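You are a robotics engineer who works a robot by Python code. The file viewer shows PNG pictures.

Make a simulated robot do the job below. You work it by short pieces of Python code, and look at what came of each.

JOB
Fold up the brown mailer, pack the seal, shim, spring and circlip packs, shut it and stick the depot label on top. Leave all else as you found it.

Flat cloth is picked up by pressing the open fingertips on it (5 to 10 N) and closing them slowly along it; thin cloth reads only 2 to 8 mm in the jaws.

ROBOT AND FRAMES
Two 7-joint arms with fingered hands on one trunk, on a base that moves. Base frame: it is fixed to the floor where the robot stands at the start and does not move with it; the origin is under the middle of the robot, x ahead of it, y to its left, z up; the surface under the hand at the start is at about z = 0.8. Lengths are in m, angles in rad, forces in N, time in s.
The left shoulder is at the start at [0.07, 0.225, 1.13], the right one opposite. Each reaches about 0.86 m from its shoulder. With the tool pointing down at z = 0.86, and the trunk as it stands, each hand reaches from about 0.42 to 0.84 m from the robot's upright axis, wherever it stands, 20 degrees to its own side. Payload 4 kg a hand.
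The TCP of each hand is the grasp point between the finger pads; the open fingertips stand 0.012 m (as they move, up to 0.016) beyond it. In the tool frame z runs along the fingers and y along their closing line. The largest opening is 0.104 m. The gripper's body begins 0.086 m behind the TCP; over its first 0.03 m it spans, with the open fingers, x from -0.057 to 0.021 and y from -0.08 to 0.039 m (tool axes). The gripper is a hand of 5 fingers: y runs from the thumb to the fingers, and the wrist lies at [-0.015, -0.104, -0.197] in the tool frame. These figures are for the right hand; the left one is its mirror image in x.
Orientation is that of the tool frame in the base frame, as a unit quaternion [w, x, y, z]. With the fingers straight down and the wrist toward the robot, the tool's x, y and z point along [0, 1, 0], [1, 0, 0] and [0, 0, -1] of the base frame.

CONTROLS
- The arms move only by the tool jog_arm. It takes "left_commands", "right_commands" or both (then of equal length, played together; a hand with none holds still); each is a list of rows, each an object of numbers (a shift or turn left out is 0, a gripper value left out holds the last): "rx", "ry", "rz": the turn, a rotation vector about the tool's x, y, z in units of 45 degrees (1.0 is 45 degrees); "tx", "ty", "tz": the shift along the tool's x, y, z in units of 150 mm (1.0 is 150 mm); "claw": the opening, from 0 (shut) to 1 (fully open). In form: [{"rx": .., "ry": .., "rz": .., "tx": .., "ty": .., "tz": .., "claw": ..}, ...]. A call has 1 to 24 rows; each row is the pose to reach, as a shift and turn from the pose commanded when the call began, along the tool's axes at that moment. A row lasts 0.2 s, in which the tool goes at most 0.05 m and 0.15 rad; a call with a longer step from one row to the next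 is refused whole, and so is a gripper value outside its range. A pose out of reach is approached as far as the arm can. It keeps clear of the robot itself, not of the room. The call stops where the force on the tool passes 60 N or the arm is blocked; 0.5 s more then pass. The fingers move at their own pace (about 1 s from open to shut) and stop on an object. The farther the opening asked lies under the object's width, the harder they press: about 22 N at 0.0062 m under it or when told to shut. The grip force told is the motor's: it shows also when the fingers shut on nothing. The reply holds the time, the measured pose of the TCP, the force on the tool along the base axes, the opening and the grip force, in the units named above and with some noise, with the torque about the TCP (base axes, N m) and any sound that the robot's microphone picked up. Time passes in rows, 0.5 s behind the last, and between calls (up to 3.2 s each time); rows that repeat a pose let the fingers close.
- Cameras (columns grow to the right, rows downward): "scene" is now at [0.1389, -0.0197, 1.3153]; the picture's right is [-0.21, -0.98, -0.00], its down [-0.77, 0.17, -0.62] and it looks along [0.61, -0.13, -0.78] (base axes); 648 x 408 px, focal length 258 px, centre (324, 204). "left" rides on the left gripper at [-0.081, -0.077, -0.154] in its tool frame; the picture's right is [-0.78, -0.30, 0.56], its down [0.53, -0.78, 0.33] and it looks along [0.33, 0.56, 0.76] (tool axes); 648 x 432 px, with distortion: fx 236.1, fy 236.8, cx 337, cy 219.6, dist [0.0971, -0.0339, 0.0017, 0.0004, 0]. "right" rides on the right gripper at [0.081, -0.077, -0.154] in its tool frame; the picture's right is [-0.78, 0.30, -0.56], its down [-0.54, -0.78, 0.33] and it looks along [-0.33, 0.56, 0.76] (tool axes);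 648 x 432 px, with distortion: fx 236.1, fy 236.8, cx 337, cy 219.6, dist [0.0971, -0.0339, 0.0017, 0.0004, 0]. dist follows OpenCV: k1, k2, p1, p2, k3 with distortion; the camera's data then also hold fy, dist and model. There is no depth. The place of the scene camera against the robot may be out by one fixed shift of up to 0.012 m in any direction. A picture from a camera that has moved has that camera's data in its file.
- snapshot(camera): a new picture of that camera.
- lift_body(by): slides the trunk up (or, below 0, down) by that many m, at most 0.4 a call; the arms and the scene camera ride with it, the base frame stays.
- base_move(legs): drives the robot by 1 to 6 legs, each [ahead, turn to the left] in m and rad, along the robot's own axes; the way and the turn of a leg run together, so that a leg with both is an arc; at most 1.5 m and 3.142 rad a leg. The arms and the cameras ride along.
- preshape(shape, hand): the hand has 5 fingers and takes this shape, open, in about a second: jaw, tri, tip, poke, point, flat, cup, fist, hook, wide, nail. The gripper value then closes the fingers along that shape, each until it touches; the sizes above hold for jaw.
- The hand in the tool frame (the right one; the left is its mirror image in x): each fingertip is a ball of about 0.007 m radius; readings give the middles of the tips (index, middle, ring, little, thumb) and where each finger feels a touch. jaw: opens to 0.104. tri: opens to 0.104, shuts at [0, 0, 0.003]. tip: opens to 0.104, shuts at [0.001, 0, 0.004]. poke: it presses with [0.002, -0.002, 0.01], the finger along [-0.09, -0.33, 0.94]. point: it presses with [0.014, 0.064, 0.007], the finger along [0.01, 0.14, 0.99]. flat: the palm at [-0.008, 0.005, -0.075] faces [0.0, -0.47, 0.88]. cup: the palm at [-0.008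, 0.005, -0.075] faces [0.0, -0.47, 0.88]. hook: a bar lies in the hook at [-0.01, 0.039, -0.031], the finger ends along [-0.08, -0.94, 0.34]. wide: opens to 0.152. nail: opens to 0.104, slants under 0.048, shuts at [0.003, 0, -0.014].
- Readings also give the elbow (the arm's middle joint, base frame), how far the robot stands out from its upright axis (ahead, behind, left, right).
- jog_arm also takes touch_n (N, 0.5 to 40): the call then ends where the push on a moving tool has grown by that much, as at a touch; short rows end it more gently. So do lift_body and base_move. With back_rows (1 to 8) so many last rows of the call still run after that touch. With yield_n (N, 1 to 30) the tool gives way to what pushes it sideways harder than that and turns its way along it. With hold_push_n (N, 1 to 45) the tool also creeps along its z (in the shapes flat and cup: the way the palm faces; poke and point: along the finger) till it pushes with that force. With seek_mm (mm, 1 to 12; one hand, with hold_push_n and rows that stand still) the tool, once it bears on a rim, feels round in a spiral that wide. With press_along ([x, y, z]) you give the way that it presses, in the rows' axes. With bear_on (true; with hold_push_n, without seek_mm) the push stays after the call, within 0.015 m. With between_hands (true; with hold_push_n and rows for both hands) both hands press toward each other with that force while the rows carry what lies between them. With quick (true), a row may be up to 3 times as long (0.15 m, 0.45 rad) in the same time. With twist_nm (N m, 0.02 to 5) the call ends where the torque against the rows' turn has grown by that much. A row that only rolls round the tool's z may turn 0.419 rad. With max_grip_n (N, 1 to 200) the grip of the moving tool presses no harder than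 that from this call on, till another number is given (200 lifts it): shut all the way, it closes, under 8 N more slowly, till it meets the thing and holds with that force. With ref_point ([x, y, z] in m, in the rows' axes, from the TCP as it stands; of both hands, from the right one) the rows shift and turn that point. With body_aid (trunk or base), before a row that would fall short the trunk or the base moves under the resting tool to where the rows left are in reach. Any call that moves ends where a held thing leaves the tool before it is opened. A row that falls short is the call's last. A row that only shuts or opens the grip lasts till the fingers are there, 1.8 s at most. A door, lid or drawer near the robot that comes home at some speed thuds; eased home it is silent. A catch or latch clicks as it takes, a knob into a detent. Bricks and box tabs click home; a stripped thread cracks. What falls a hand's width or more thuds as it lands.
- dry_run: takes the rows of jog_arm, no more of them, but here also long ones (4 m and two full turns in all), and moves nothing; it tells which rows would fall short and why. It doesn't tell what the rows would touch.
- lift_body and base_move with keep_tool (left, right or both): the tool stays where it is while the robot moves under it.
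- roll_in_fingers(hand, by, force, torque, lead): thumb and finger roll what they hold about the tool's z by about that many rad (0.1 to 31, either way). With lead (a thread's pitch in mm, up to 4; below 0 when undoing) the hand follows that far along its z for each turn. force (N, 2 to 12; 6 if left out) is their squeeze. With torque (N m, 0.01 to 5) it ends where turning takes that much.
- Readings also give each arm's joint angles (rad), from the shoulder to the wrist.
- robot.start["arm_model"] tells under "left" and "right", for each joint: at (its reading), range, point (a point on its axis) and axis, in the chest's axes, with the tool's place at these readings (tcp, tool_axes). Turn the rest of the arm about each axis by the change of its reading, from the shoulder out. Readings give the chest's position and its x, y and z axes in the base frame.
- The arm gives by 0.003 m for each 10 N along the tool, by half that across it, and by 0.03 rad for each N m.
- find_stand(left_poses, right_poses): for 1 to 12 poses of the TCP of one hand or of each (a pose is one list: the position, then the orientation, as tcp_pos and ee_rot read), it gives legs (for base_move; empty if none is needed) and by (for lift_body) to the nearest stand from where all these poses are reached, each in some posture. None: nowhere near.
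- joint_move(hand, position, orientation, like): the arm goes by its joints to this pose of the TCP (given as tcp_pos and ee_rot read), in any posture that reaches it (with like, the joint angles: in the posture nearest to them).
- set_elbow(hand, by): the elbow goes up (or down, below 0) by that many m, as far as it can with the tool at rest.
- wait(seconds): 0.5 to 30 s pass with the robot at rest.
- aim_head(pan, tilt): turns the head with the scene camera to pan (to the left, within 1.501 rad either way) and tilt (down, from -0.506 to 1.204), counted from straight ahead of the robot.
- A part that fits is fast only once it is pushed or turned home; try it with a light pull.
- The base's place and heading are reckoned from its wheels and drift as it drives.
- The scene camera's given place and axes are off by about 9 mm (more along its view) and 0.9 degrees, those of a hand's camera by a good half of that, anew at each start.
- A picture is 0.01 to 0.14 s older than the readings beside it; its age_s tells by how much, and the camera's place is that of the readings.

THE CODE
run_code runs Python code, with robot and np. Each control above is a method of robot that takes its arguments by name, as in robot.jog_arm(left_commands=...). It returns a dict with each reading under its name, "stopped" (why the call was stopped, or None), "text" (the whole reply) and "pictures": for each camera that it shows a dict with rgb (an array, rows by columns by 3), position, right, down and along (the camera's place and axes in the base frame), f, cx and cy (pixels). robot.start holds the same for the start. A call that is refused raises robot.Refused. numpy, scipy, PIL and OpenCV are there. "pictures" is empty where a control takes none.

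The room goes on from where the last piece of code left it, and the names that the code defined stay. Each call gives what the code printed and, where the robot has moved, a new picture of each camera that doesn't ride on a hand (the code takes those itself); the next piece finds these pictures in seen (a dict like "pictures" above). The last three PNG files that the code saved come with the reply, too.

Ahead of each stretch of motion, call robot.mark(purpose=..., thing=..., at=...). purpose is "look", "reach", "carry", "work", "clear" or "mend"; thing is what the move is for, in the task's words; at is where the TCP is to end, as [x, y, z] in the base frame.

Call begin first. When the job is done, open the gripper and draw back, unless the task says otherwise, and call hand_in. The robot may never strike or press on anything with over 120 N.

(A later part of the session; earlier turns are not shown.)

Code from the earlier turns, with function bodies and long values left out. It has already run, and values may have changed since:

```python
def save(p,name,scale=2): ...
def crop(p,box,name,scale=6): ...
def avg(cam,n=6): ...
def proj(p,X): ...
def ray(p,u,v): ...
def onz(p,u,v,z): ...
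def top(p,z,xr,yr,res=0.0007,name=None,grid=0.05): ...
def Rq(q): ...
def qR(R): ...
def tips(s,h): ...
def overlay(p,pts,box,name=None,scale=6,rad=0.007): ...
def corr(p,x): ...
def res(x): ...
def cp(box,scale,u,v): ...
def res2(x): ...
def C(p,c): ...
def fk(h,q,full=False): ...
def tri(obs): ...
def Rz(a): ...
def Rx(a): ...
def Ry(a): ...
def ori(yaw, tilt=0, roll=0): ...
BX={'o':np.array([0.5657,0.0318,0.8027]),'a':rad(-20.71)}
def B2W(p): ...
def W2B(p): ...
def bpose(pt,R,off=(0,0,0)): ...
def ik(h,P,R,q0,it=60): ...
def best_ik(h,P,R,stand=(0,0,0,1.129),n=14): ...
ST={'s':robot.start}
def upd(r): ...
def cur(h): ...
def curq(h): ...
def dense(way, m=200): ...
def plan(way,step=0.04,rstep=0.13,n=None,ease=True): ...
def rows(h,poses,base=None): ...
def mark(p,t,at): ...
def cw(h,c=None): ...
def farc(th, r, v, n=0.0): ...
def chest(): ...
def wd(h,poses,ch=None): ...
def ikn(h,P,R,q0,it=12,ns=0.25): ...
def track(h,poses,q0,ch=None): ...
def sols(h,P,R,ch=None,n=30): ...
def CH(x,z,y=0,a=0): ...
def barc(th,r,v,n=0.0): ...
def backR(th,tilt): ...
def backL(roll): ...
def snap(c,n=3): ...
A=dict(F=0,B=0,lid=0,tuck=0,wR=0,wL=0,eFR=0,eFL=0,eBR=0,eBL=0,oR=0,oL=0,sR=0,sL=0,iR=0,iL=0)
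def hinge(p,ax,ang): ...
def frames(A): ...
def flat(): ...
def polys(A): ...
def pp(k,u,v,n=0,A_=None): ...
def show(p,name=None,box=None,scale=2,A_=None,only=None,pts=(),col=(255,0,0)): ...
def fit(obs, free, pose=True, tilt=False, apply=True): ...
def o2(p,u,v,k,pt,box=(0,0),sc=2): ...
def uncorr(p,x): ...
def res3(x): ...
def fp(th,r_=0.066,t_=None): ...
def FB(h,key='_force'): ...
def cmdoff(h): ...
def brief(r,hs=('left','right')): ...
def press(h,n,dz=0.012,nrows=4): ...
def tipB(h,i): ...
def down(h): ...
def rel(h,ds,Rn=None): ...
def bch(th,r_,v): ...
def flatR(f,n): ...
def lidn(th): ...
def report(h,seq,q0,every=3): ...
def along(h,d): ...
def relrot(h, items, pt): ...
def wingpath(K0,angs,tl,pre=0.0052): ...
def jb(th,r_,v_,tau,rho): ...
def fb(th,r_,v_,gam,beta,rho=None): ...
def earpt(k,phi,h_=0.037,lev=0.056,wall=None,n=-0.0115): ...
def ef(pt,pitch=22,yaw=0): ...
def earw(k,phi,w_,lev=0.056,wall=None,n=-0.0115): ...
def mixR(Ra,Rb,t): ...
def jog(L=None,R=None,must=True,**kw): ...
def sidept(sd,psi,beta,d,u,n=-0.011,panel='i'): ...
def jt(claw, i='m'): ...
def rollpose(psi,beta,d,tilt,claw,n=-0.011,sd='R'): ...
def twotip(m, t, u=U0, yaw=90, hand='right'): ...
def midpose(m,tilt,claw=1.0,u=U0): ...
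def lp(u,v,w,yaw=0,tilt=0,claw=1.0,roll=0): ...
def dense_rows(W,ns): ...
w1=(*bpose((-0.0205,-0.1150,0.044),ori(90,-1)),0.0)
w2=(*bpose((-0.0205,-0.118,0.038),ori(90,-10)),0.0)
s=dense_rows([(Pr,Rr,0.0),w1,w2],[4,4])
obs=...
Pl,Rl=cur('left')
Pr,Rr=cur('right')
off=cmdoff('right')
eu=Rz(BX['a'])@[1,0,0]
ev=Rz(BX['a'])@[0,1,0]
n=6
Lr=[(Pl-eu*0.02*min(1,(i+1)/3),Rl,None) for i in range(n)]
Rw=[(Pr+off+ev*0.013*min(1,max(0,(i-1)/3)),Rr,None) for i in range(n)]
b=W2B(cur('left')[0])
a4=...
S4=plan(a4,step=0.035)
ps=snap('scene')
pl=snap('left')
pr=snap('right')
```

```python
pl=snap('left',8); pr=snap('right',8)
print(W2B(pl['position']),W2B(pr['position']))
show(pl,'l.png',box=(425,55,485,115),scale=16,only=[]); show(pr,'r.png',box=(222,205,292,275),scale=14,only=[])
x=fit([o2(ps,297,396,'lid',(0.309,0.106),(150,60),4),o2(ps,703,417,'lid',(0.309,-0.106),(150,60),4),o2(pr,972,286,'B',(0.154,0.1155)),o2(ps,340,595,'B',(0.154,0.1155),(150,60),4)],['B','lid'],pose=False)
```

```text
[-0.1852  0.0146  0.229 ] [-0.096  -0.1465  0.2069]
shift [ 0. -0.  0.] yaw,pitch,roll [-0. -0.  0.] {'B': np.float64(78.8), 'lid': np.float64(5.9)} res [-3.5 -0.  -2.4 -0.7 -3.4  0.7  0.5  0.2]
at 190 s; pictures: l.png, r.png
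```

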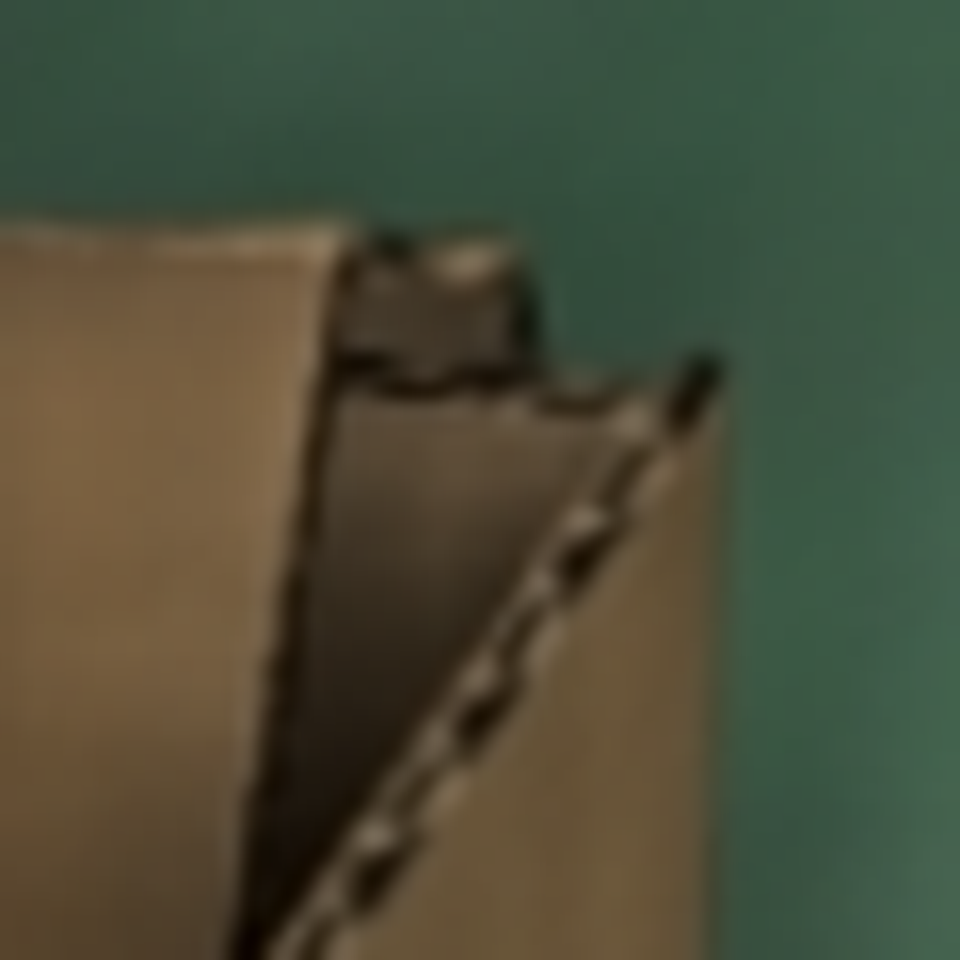

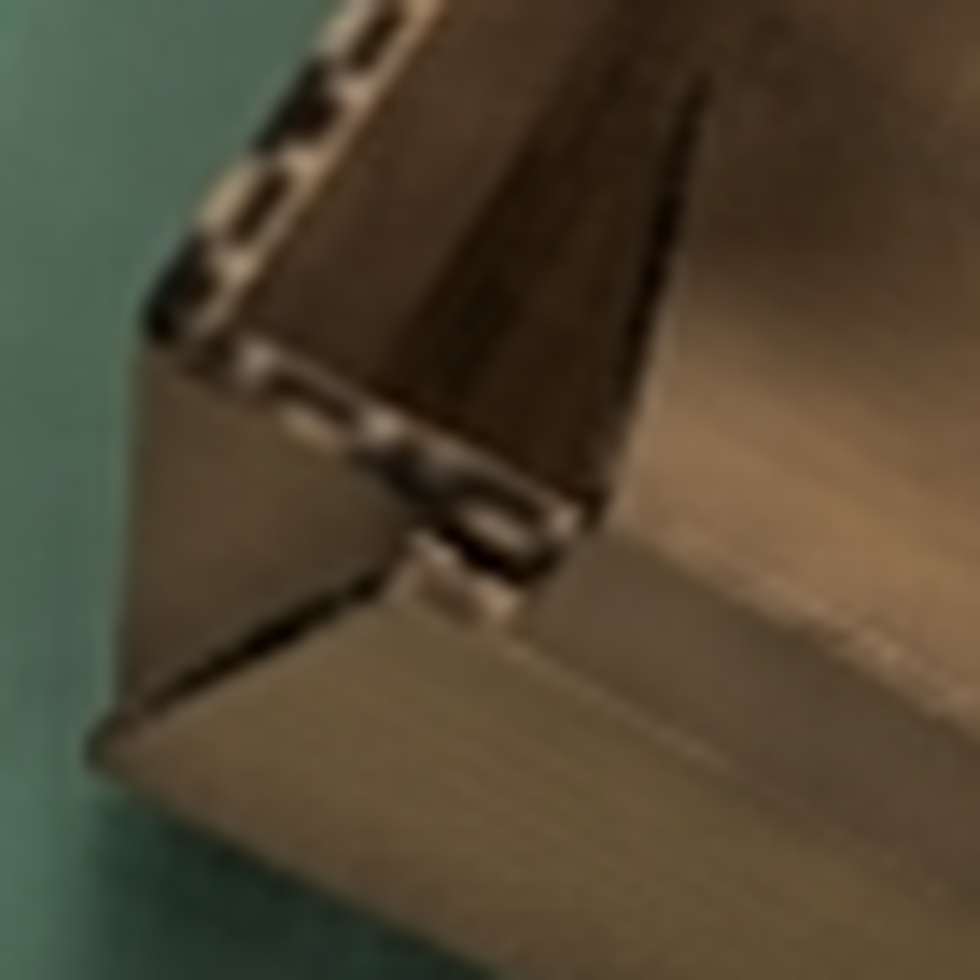

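```python
obs=[o2(pr,701,200,'base',(-0.056,0.1117)),o2(pr,737,236,'base',(-0.025,0.1117)),o2(pr,820,315,'base',(0.056,0.1117)),o2(pr,460,516,'base',(-0.081,-0.12,-0.002)),o2(pl,936,283,'base',(-0.081,-0.117,-0.002)),
o2(pl,938,157,'F',(-0.159,-0.1168,-0.0015)),o2(pr,469,456,'F',(-0.159,-0.1168,-0.0015)),o2(pr,955,220,'eBL',(0.141,0.187)),o2(ps,297,396,'lid',(0.309,0.106),(150,60),4),o2(ps,703,417,'lid',(0.309,-0.106),(150,60),4),o2(pr,972,286,'B',(0.154,0.1155)),o2(pl,62,320,'lid',(0.309,0.106)),o2(ps,173,441,'wL',(0.275,0.18),(150,60),4),o2(pr,1278,72,'wL',(0.275,0.18))]
x=fit(obs,['B','lid','F','wL'])
TW=np.array([0,-0.083,-0.013]); IW=np.array([-0.006,0.083,-0.013])
def wp(pt,yaw,roll,off,claw=1.0,tilt=0): P,R=bpose(pt,ori(yaw,tilt,roll),off); return (P,R,claw)
RO=-52
a5=[cw('left',0.7),lp(-0.078,0.06,0.115,-28,0,0.8),lp(-0.065,0.15,0.14,-12,0,1,-22),wp((-0.112,0.20,0.09),12,-48,TW)]
a6=[a5[-1],wp((-0.106,0.158,0.066),18,RO,TW),wp((-0.058,0.152,0.066),16,RO,TW),wp((-0.062,0.146,0.066),-2,RO,TW),wp((-0.078,0.133,0.066),0,RO,TW)]
for w in a5[-1:]+a6: print(W2B(w[0]),W2B(w[0]+w[1]@TW),W2B(w[0]+w[1]@IW))
S5=plan(a5); S6=plan(a6,step=0.02)
T=report('left',S5+S6,ST['s']['left_joint angles'],every=2); print(len(S5),len(S6))
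print(pp('eFL',-0.078-0.066,0.158,-0.003),pp('eBL',0.078+0.066,0.158,-0.003),polys(A)['wL'].round(3))
```

```text
shift [ 0.0013 -0.0005 -0.    ] yaw,pitch,roll [-0.4  0.  -0. ] {'B': np.float64(81.3), 'lid': np.float64(-0.6), 'F': np.float64(81.0), 'wL': np.float64(6.2)} res [ 1.5  0.5  1.6 -0.3  1.8 -0.7 -1.7  0.5  0.7  2.1  0.4  0.3  0.   0.8  0.6 -0.1 -1.6 -2.7 -1.6 -3.1 -3.5  0.3 -1.1 -0.6 -0.8 -0.1 -0.7  0.2]
[-0.0288  0.2078  0.0813] [-0.112  0.2    0.09 ] [0.0512 0.2306 0.0945]
[-0.0288  0.2078  0.0813] [-0.112  0.2    0.09 ] [0.0512 0.2306 0.0945]
[-0.0239  0.1739  0.058 ] [-0.106  0.158  0.066] [0.053  0.2058 0.0707]
[0.0246 0.165  0.058 ] [-0.058  0.152  0.066] [0.1026 0.1942 0.0707]
[0.0206 0.1329 0.058 ] [-0.062  0.146  0.066] [0.1038 0.1365 0.0707]
[0.005  0.1228 0.058 ] [-0.078  0.133  0.066] [0.088  0.1293 0.0707]
0 [ 0.37  0.79 -0.81  2.39  0.65 -1.29  0.35] err 0.000 m 0.13 [0.29 0.45 1.  ] 0.27
2 [ 0.41  0.96 -0.65  2.39  0.93 -1.21  0.41] err 0.000 m 0.13 [0.28 0.49 1.04] 0.27
4 [ 0.33  1.14 -0.51  2.25  1.25 -1.    0.38] err 0.000 m 0.26 [0.25 0.52 1.09] 0.31
6 [ 0.2   1.22 -0.43  2.13  1.45 -0.8   0.34] err 0.000 m 0.38 [0.23 0.53 1.1 ] 0.35
8 [ 0.07  1.2  -0.39  1.99  1.63 -0.63  0.27] err 0.000 m 0.52 [0.22 0.53 1.1 ] 0.38
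10 [ 0.01  1.12 -0.37  1.88  1.74 -0.55  0.2 ] err 0.000 m 0.64 [0.21 0.52 1.07] 0.41
12 [-0.02  1.07 -0.44  1.9   1.62 -0.43  0.32] err 0.000 m 0.61 [0.21 0.51 1.06] 0.4
14 [ 0.09  0.99 -0.51  1.86  1.49 -0.44  0.44] err 0.000 m 0.66 [0.23 0.49 1.03] 0.42
16 [ 0.24  0.89 -0.57  1.74  1.63 -0.59  0.24] err 0.000 m 0.78 [0.26 0.47 1.02] 0.44
18 [ 0.29  0.86 -0.59  1.7   1.74 -0.74  0.06] err 0.000 m 0.81 [0.27 0.47 1.01] 0.45
19 [ 0.26  0.88 -0.59  1.75  1.72 -0.7   0.09] err 0.000 m 0.77 [0.26 0.47 1.01] 0.44
11 9
[-0.0913  0.158   0.0647] [0.091  0.158  0.0648] [[0.09  0.106 0.081]
 [0.089 0.13  0.089]
 [0.09  0.158 0.112]
 [0.093 0.18  0.145]
 [0.101 0.18  0.196]
 [0.113 0.106 0.221]]
at 190 s; pictures: none, as the robot has not moved
```

```python
a5=[cw('left',0.7),lp(-0.078,0.06,0.115,-28,0,0.8),lp(-0.062,0.15,0.14,-12,0,1,-22),wp((-0.114,0.203,0.10),12,-48,TW)]
S5=plan(a5)
mark('reach','mailer left ears',a5[-1][0])
r=jog(L=S5,quiet=True)
r=upd(robot.preshape(shape='wide',hand='left')); brief(r,['left'])
print(ST['s']['left_fingertips']); print(W2B(tips(ST['s'],'left')).round(4))
ps=snap('scene'); pl=snap('left')
show(ps,'s.png',box=(90,100,410,330),scale=4); show(pl,'l.png',scale=2)
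```

```text
t 193.1 stopped: 
  left W [0.578  0.2384 0.8922] B [-0.0336  0.2085  0.0889] FB [-1.   1.1 -1. ] w 0.1272 q [-0.08  1.02 -0.2   1.9   1.65 -0.67  0.23] elb [0.2  0.51 1.04]
  * right_touch [[0.0082, 0.0185, 0.0088], [-0.0129, 0.0177, 0.0093], [-0.0302, 0.0173, 0.0061], None, [0.0002, -0.0185, 0.0026]]
[[-0.0056, 0.0821, -0.0135], [0.0116, 0.0802, -0.0105], [0.0264, 0.0794, -0.0142], [0.0448, 0.0748, -0.0339], [-0.0019, -0.0827, -0.0127]]
[[ 0.0455  0.2313  0.1022]
 [ 0.0418  0.2401  0.0875]
 [ 0.0384  0.2523  0.079 ]
 [ 0.0285  0.2778  0.0785]
 [-0.1163  0.1997  0.0987]]
at 193 s; pictures: scene, s.png, l.png
```

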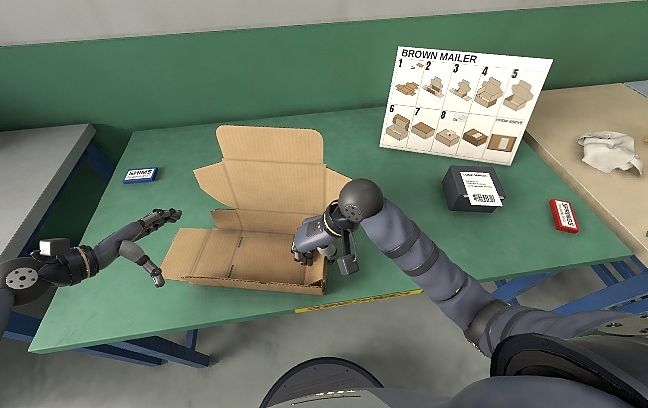

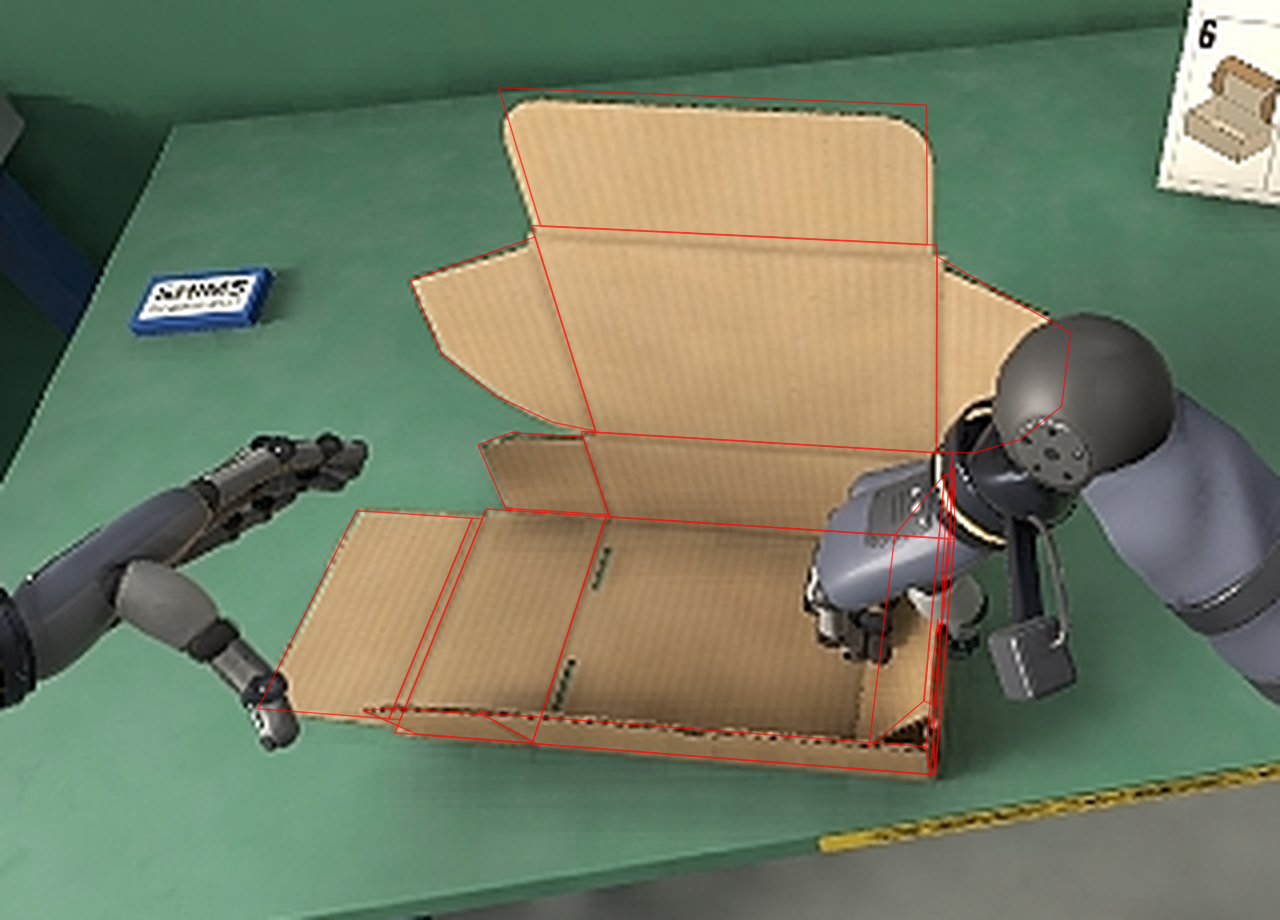

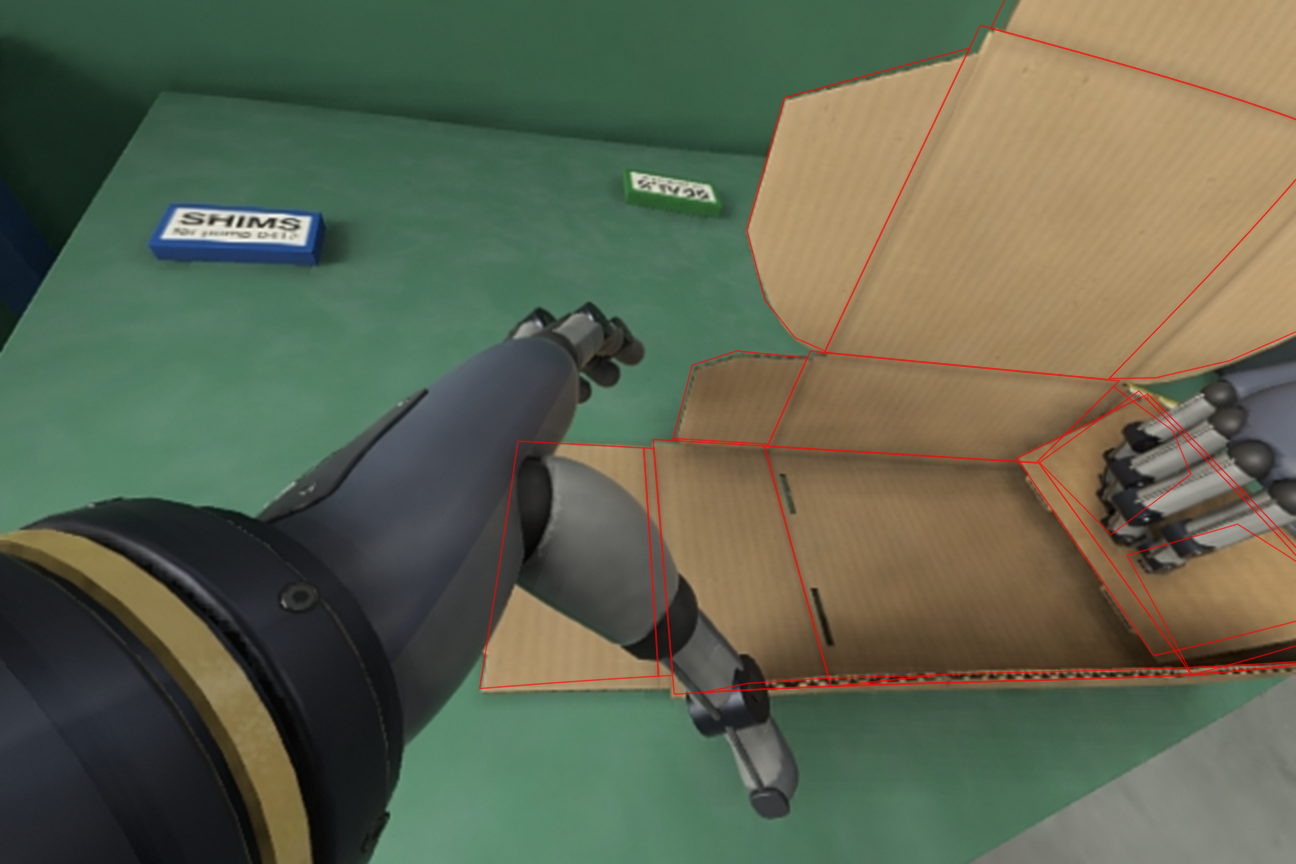

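```python
TW=np.array([-0.002,-0.083,-0.013]); IW=np.array([-0.0056,0.082,-0.0135])
a6=[cw('left',1.0),wp((-0.108,0.160,0.068),18,RO,TW),wp((-0.056,0.154,0.067),17,RO,TW),wp((-0.056,0.150,0.067),0,RO,TW),wp((-0.070,0.138,0.067),0,RO,TW),wp((-0.0825,0.131,0.067),0,RO,TW)]
S6=plan(a6,step=0.018,rstep=0.1)
print(len(S6))
mark('work','mailer left ears',a6[-1][0])
r=jog(L=S6+[S6[-1]],must=False)
print(W2B(tips(ST['s'],'left')).round(4),FB('right'))
A.update(eFL=40,eBL=40)
ps=snap('scene'); pl=snap('left'); pr=snap('right')
show(ps,'s.png',box=(90,100,410,330),scale=4); show(pl,'l.png',scale=2); show(pr,'r.png',scale=2)
```

```text
12
t 196.5 stopped: 
  left W [0.5889 0.147  0.8623] B [0.0034 0.1243 0.059 ] FB [-0.1  2.   0.4] w 0.1509 q [ 0.17  0.79 -0.43  1.76  1.63 -0.81  0.1 ] elb [0.25 0.46 0.99]
  * left_touch [[-0.0075, 0.0749, -0.0216], None, [0.0303, 0.0646, -0.0488], None, [-0.0037, -0.061, -0.022]]
  * right_touch [[0.0091, 0.0187, 0.0087], [-0.013, 0.0185, 0.0089], [-0.0299, 0.0157, 0.006], None, [0.0, -0.0194, 0.0039]]
[[ 0.0874  0.1327  0.0731]
 [ 0.0866  0.141   0.0583]
 [ 0.0871  0.1545  0.048 ]
 [ 0.0808  0.1834  0.0466]
 [-0.0806  0.1353  0.0674]] [-0.107  -7.5577 24.9   ]
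at 196 s; pictures: scene, s.png, l.png, r.png
```

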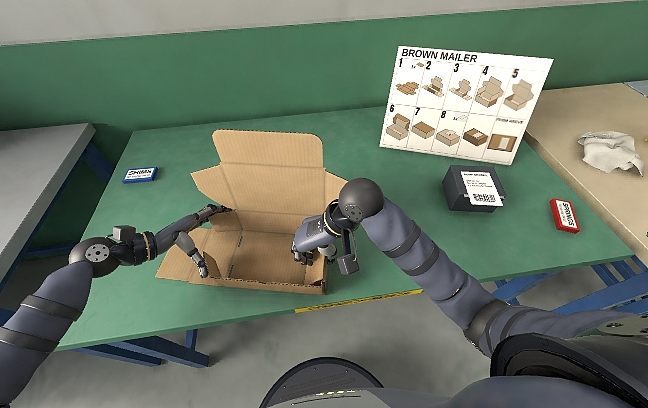

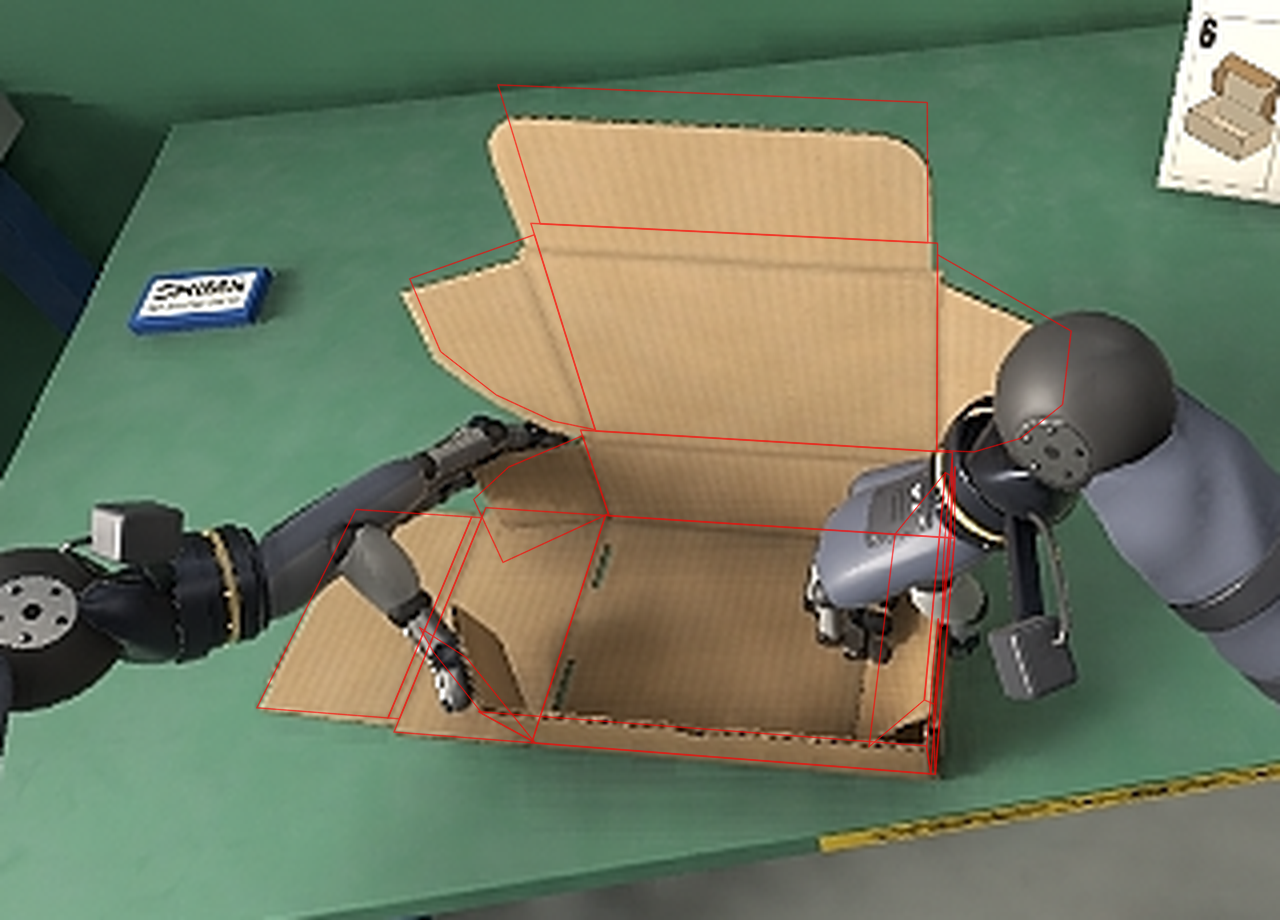

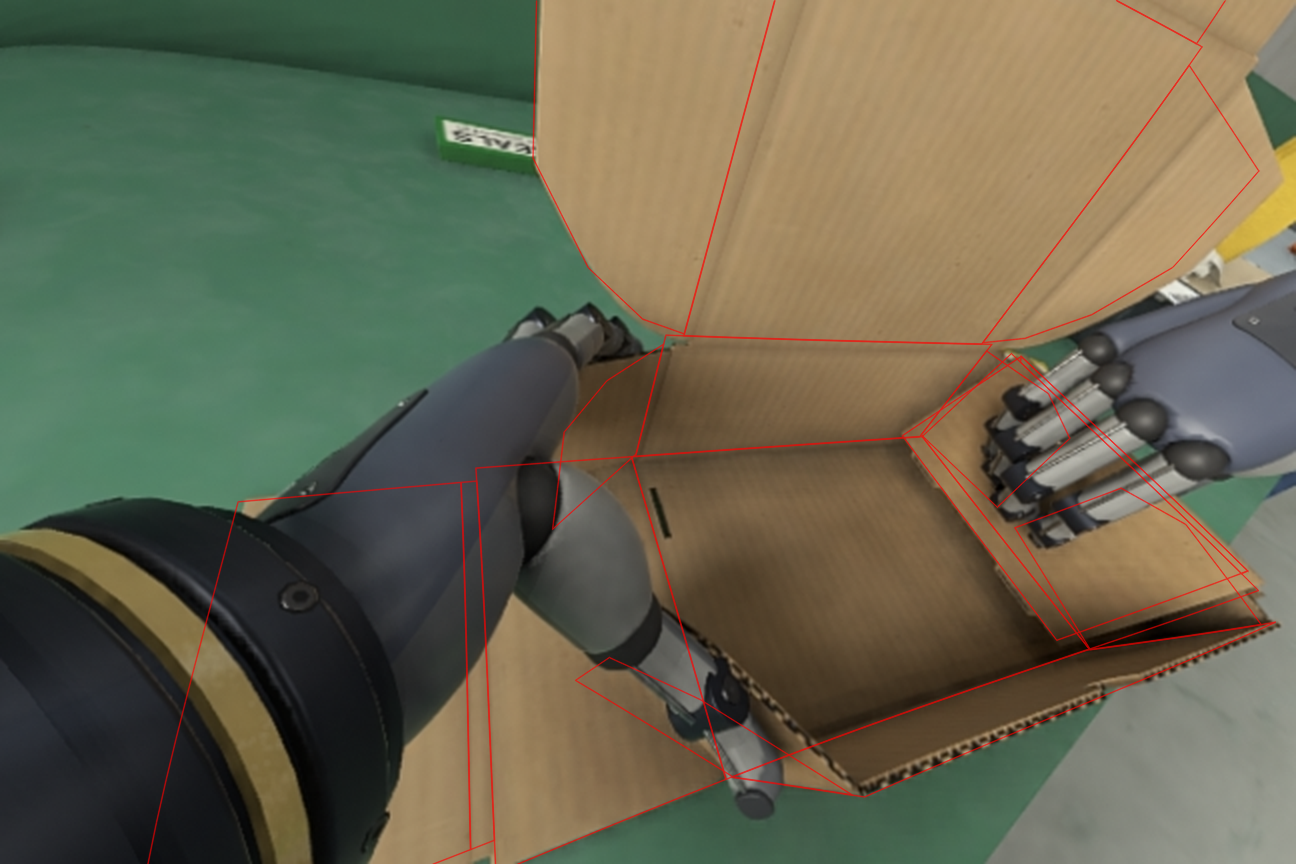

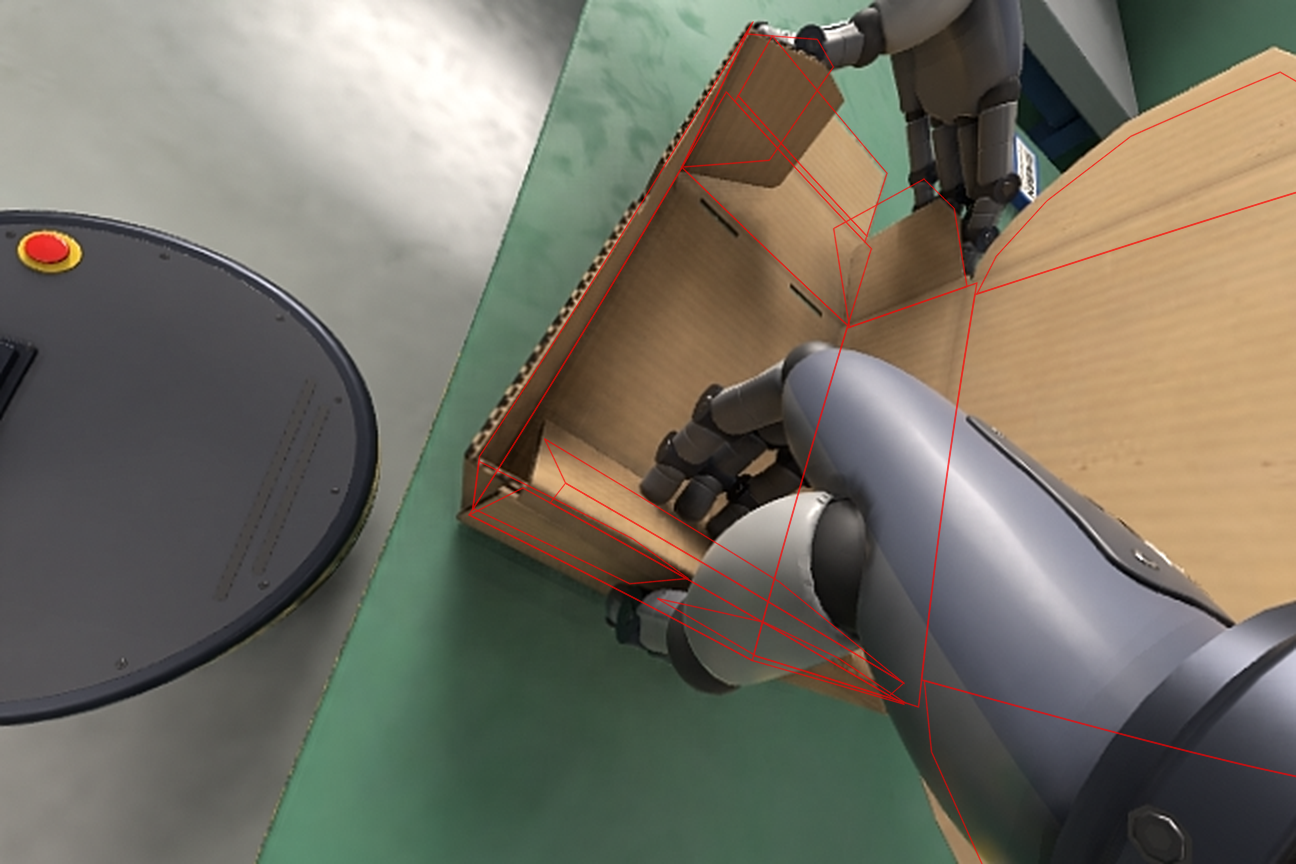

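```python
tp=W2B(tips(ST['s'],'right')); print(tp.round(4)); vt=tp[4,1]
Pr,Rr=cur('right'); off=cmdoff('right')
w1=twotip((vt+0.051,0.054),(vt-0.002,0.042)); print(W2B(w1[0]),w1[2])
Rw=[(Pr+off,Rr,0.0)]*3+dense_rows([(Pr+off,Rr,0.36),(w1[0],w1[1],0.38)],[4])+[(w1[0],w1[1],0.38)]*6
l1=wp((-0.099,0.122,0.067),6,RO,TW)
l2=wp((-0.0945,0.121,0.067),6,RO,TW,claw=0.91)
Lw=dense_rows([cw('left',1.0),l1],[4])+[l1]*3+dense_rows([(l1[0],l1[1],0.975),l2],[4])+[l2]*2
print(len(Lw),len(Rw))
mark('work','mailer front and back walls',l2[0])
r=jog(L=Lw,R=Rw,must=False,max_grip_n=6)
print(W2B(tips(ST['s'],'left')).round(4),W2B(tips(ST['s'],'right')).round(4),ST['s']['left_grasp_force'],ST['s']['right_grasp_force'])
A.update(eFL=55,eBL=35,F=90,B=90,lid=0)
ps=snap('scene'); pl=snap('left'); pr=snap('right')
show(ps,'s.png',box=(90,100,410,330),scale=4); show(pl,'l.png',scale=2); show(pr,'r.png',scale=2)
```

```text
[[-0.028  -0.0831  0.0447]
 [-0.0107 -0.0806  0.0457]
 [ 0.0055 -0.0826  0.0469]
 [ 0.0223 -0.0766  0.0586]
 [-0.0219 -0.1247  0.0499]]
[-0.02   -0.101   0.0514] 0.3782837757382124
13 13
t 199.6 stopped: 
  left W [0.5744 0.1481 0.8583] B [-0.0108  0.1211  0.055 ] FB [-0.2  2.9  1.8] w 0.1487 q [ 0.06  0.84 -0.41  1.87  1.52 -0.67  0.24] elb [0.22 0.46 0.99]
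  right W [ 0.5004 -0.063   0.8553] B [-0.0202 -0.1024  0.052 ] FB [ 0.2 -2.4 -0.9] w 0.0402 q [ 0.06  0.41 -0.36  2.14  0.97 -1.34 -0.65] elb [ 0.23 -0.35  0.92]
  * left_mean force [0.44, 2.45, 1.31]
  * left_touch [[-0.0061, 0.0693, -0.0275], None, None, [0.0422, 0.0594, -0.0369], [-0.003, -0.0554, -0.02]]
  * right_mean force [-0.58, -1.71, -0.29]
  * right_touch [None, None, [-0.0274, 0.0193, 0.0027], None, [0.0, -0.0231, 0.0041]]
[[ 0.0661  0.1347  0.0674]
 [ 0.067   0.1437  0.0523]
 [ 0.0655  0.1581  0.0414]
 [ 0.0549  0.1797  0.0396]
 [-0.0901  0.122   0.0623]] [[-0.026  -0.0756  0.0529]
 [-0.0097 -0.0755  0.0541]
 [ 0.0083 -0.0794  0.0559]
 [ 0.0227 -0.0807  0.0679]
 [-0.0198 -0.1294  0.0437]] 4.9 4.4
at 200 s; pictures: scene, s.png, l.png, r.png
```

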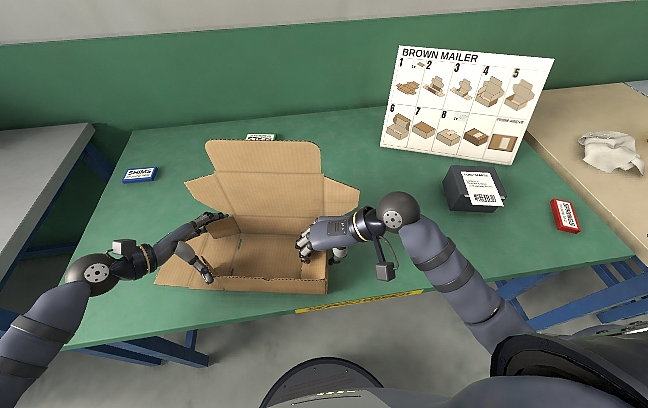

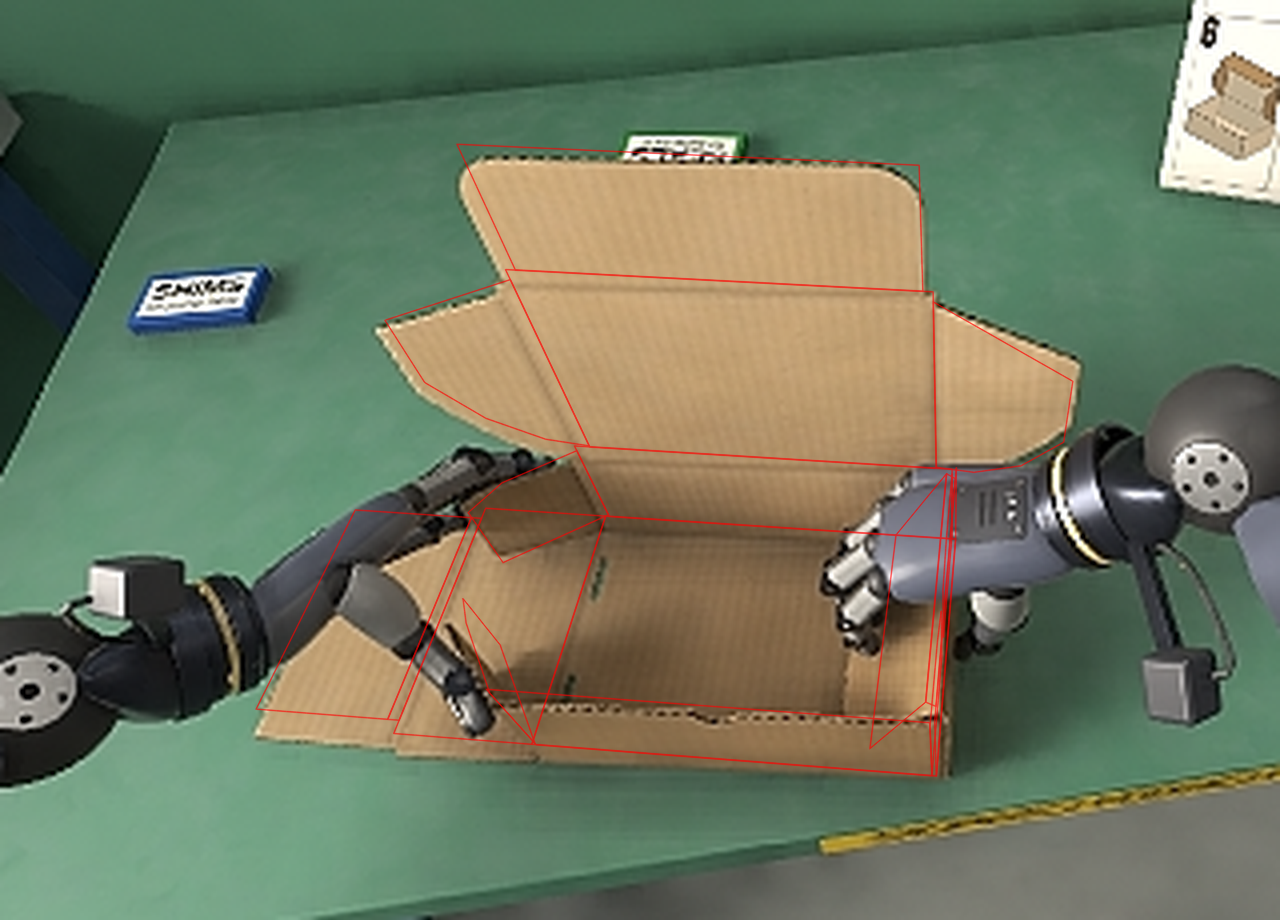

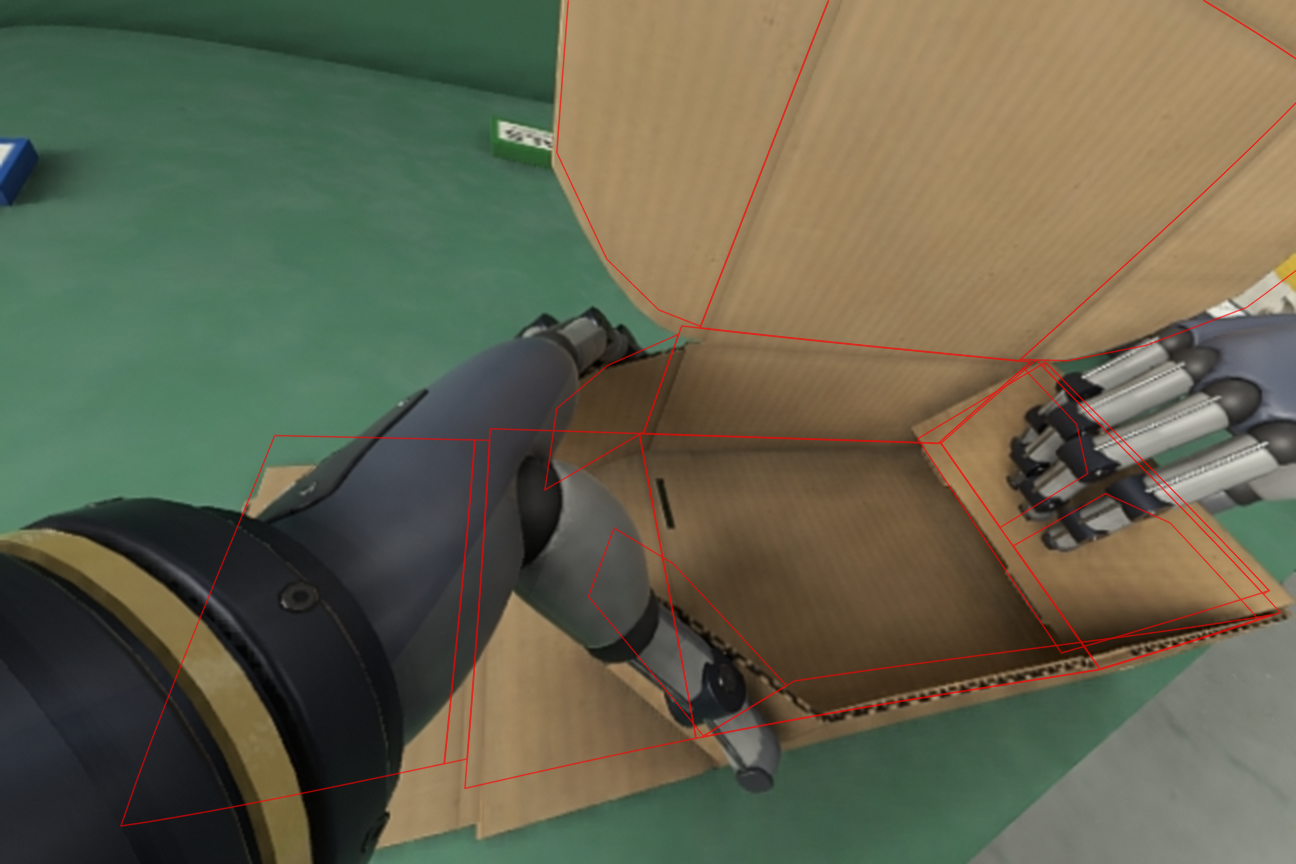

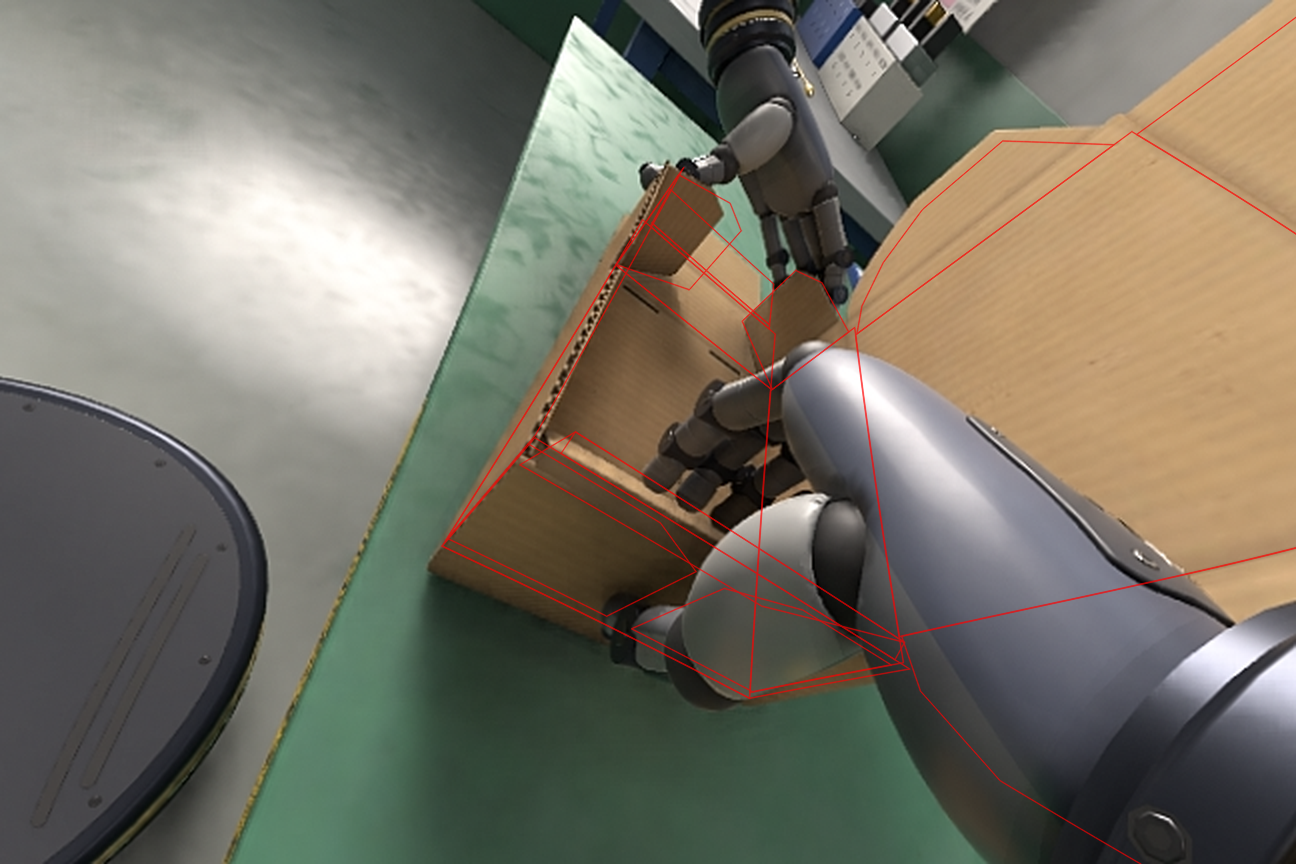

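```python
w2=(*bpose((-0.0205,-0.1150,0.048),ori(91,10)),0.0); w3=(*bpose((-0.0205,-0.1175,0.043),ori(91,-2)),0.0)
Pr,Rr=cur('right')
s=dense_rows([(Pr,Rr,0.0),w2],[4])+[w2]*2+dense_rows([w2,w3],[4])+[w3]*2
mark('work','mailer right inner wall',w3[0])
r=jog(R=s,max_grip_n=200,must=False)
print(ST['s']['right_grasp_force'],ST['s']['right_torque'],FB('right','_mean force'),FB('left','_mean force'))
print(W2B(tips(ST['s'],'right')).round(4))
A.update(oR=90,sR=90,iR=90)
ps=snap('scene'); pl=snap('left'); pr=snap('right')
show(ps,'s.png',box=(220,180,380,310),scale=8,only=[]); show(pl,'l.png',scale=2,only=[]); show(pr,'r.png',box=(200,150,400,330),scale=5,only=[])
```

```text
t 202.7 stopped: 
  right W [ 0.4971 -0.0766  0.8478] B [-0.0194 -0.1164  0.0445] FB [0.4 0.7 1.1] w 0.0162 q [ 0.16  0.41 -0.47  2.14  0.83 -1.52 -0.54] elb [ 0.26 -0.35  0.92]
  * left_mean force [0.02, 0.73, 0.89]
  * left_touch [[-0.0066, 0.0667, -0.0273], None, None, [0.0419, 0.0527, -0.0385], [-0.0032, -0.0576, -0.0214]]
  * right_mean force [-0.18, 0.05, 1.29]
  * right_touch [[0.006, 0.0074, 0.0031], [-0.0112, 0.0079, 0.0028], [-0.0281, 0.0074, -0.0002], None, [-0.0003, -0.0045, 0.0005]]
22.1 [0.07, -0.05, 0.01] [-0.1868 -0.0045  1.29  ] [-0.1931  0.7043  0.89  ]
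[[-0.0244 -0.1035  0.0423]
 [-0.0094 -0.1033  0.0421]
 [ 0.0074 -0.102   0.0453]
 [ 0.0224 -0.1024  0.0567]
 [-0.0195 -0.1267  0.044 ]]
at 203 s; pictures: scene, s.png, l.png, r.png
```

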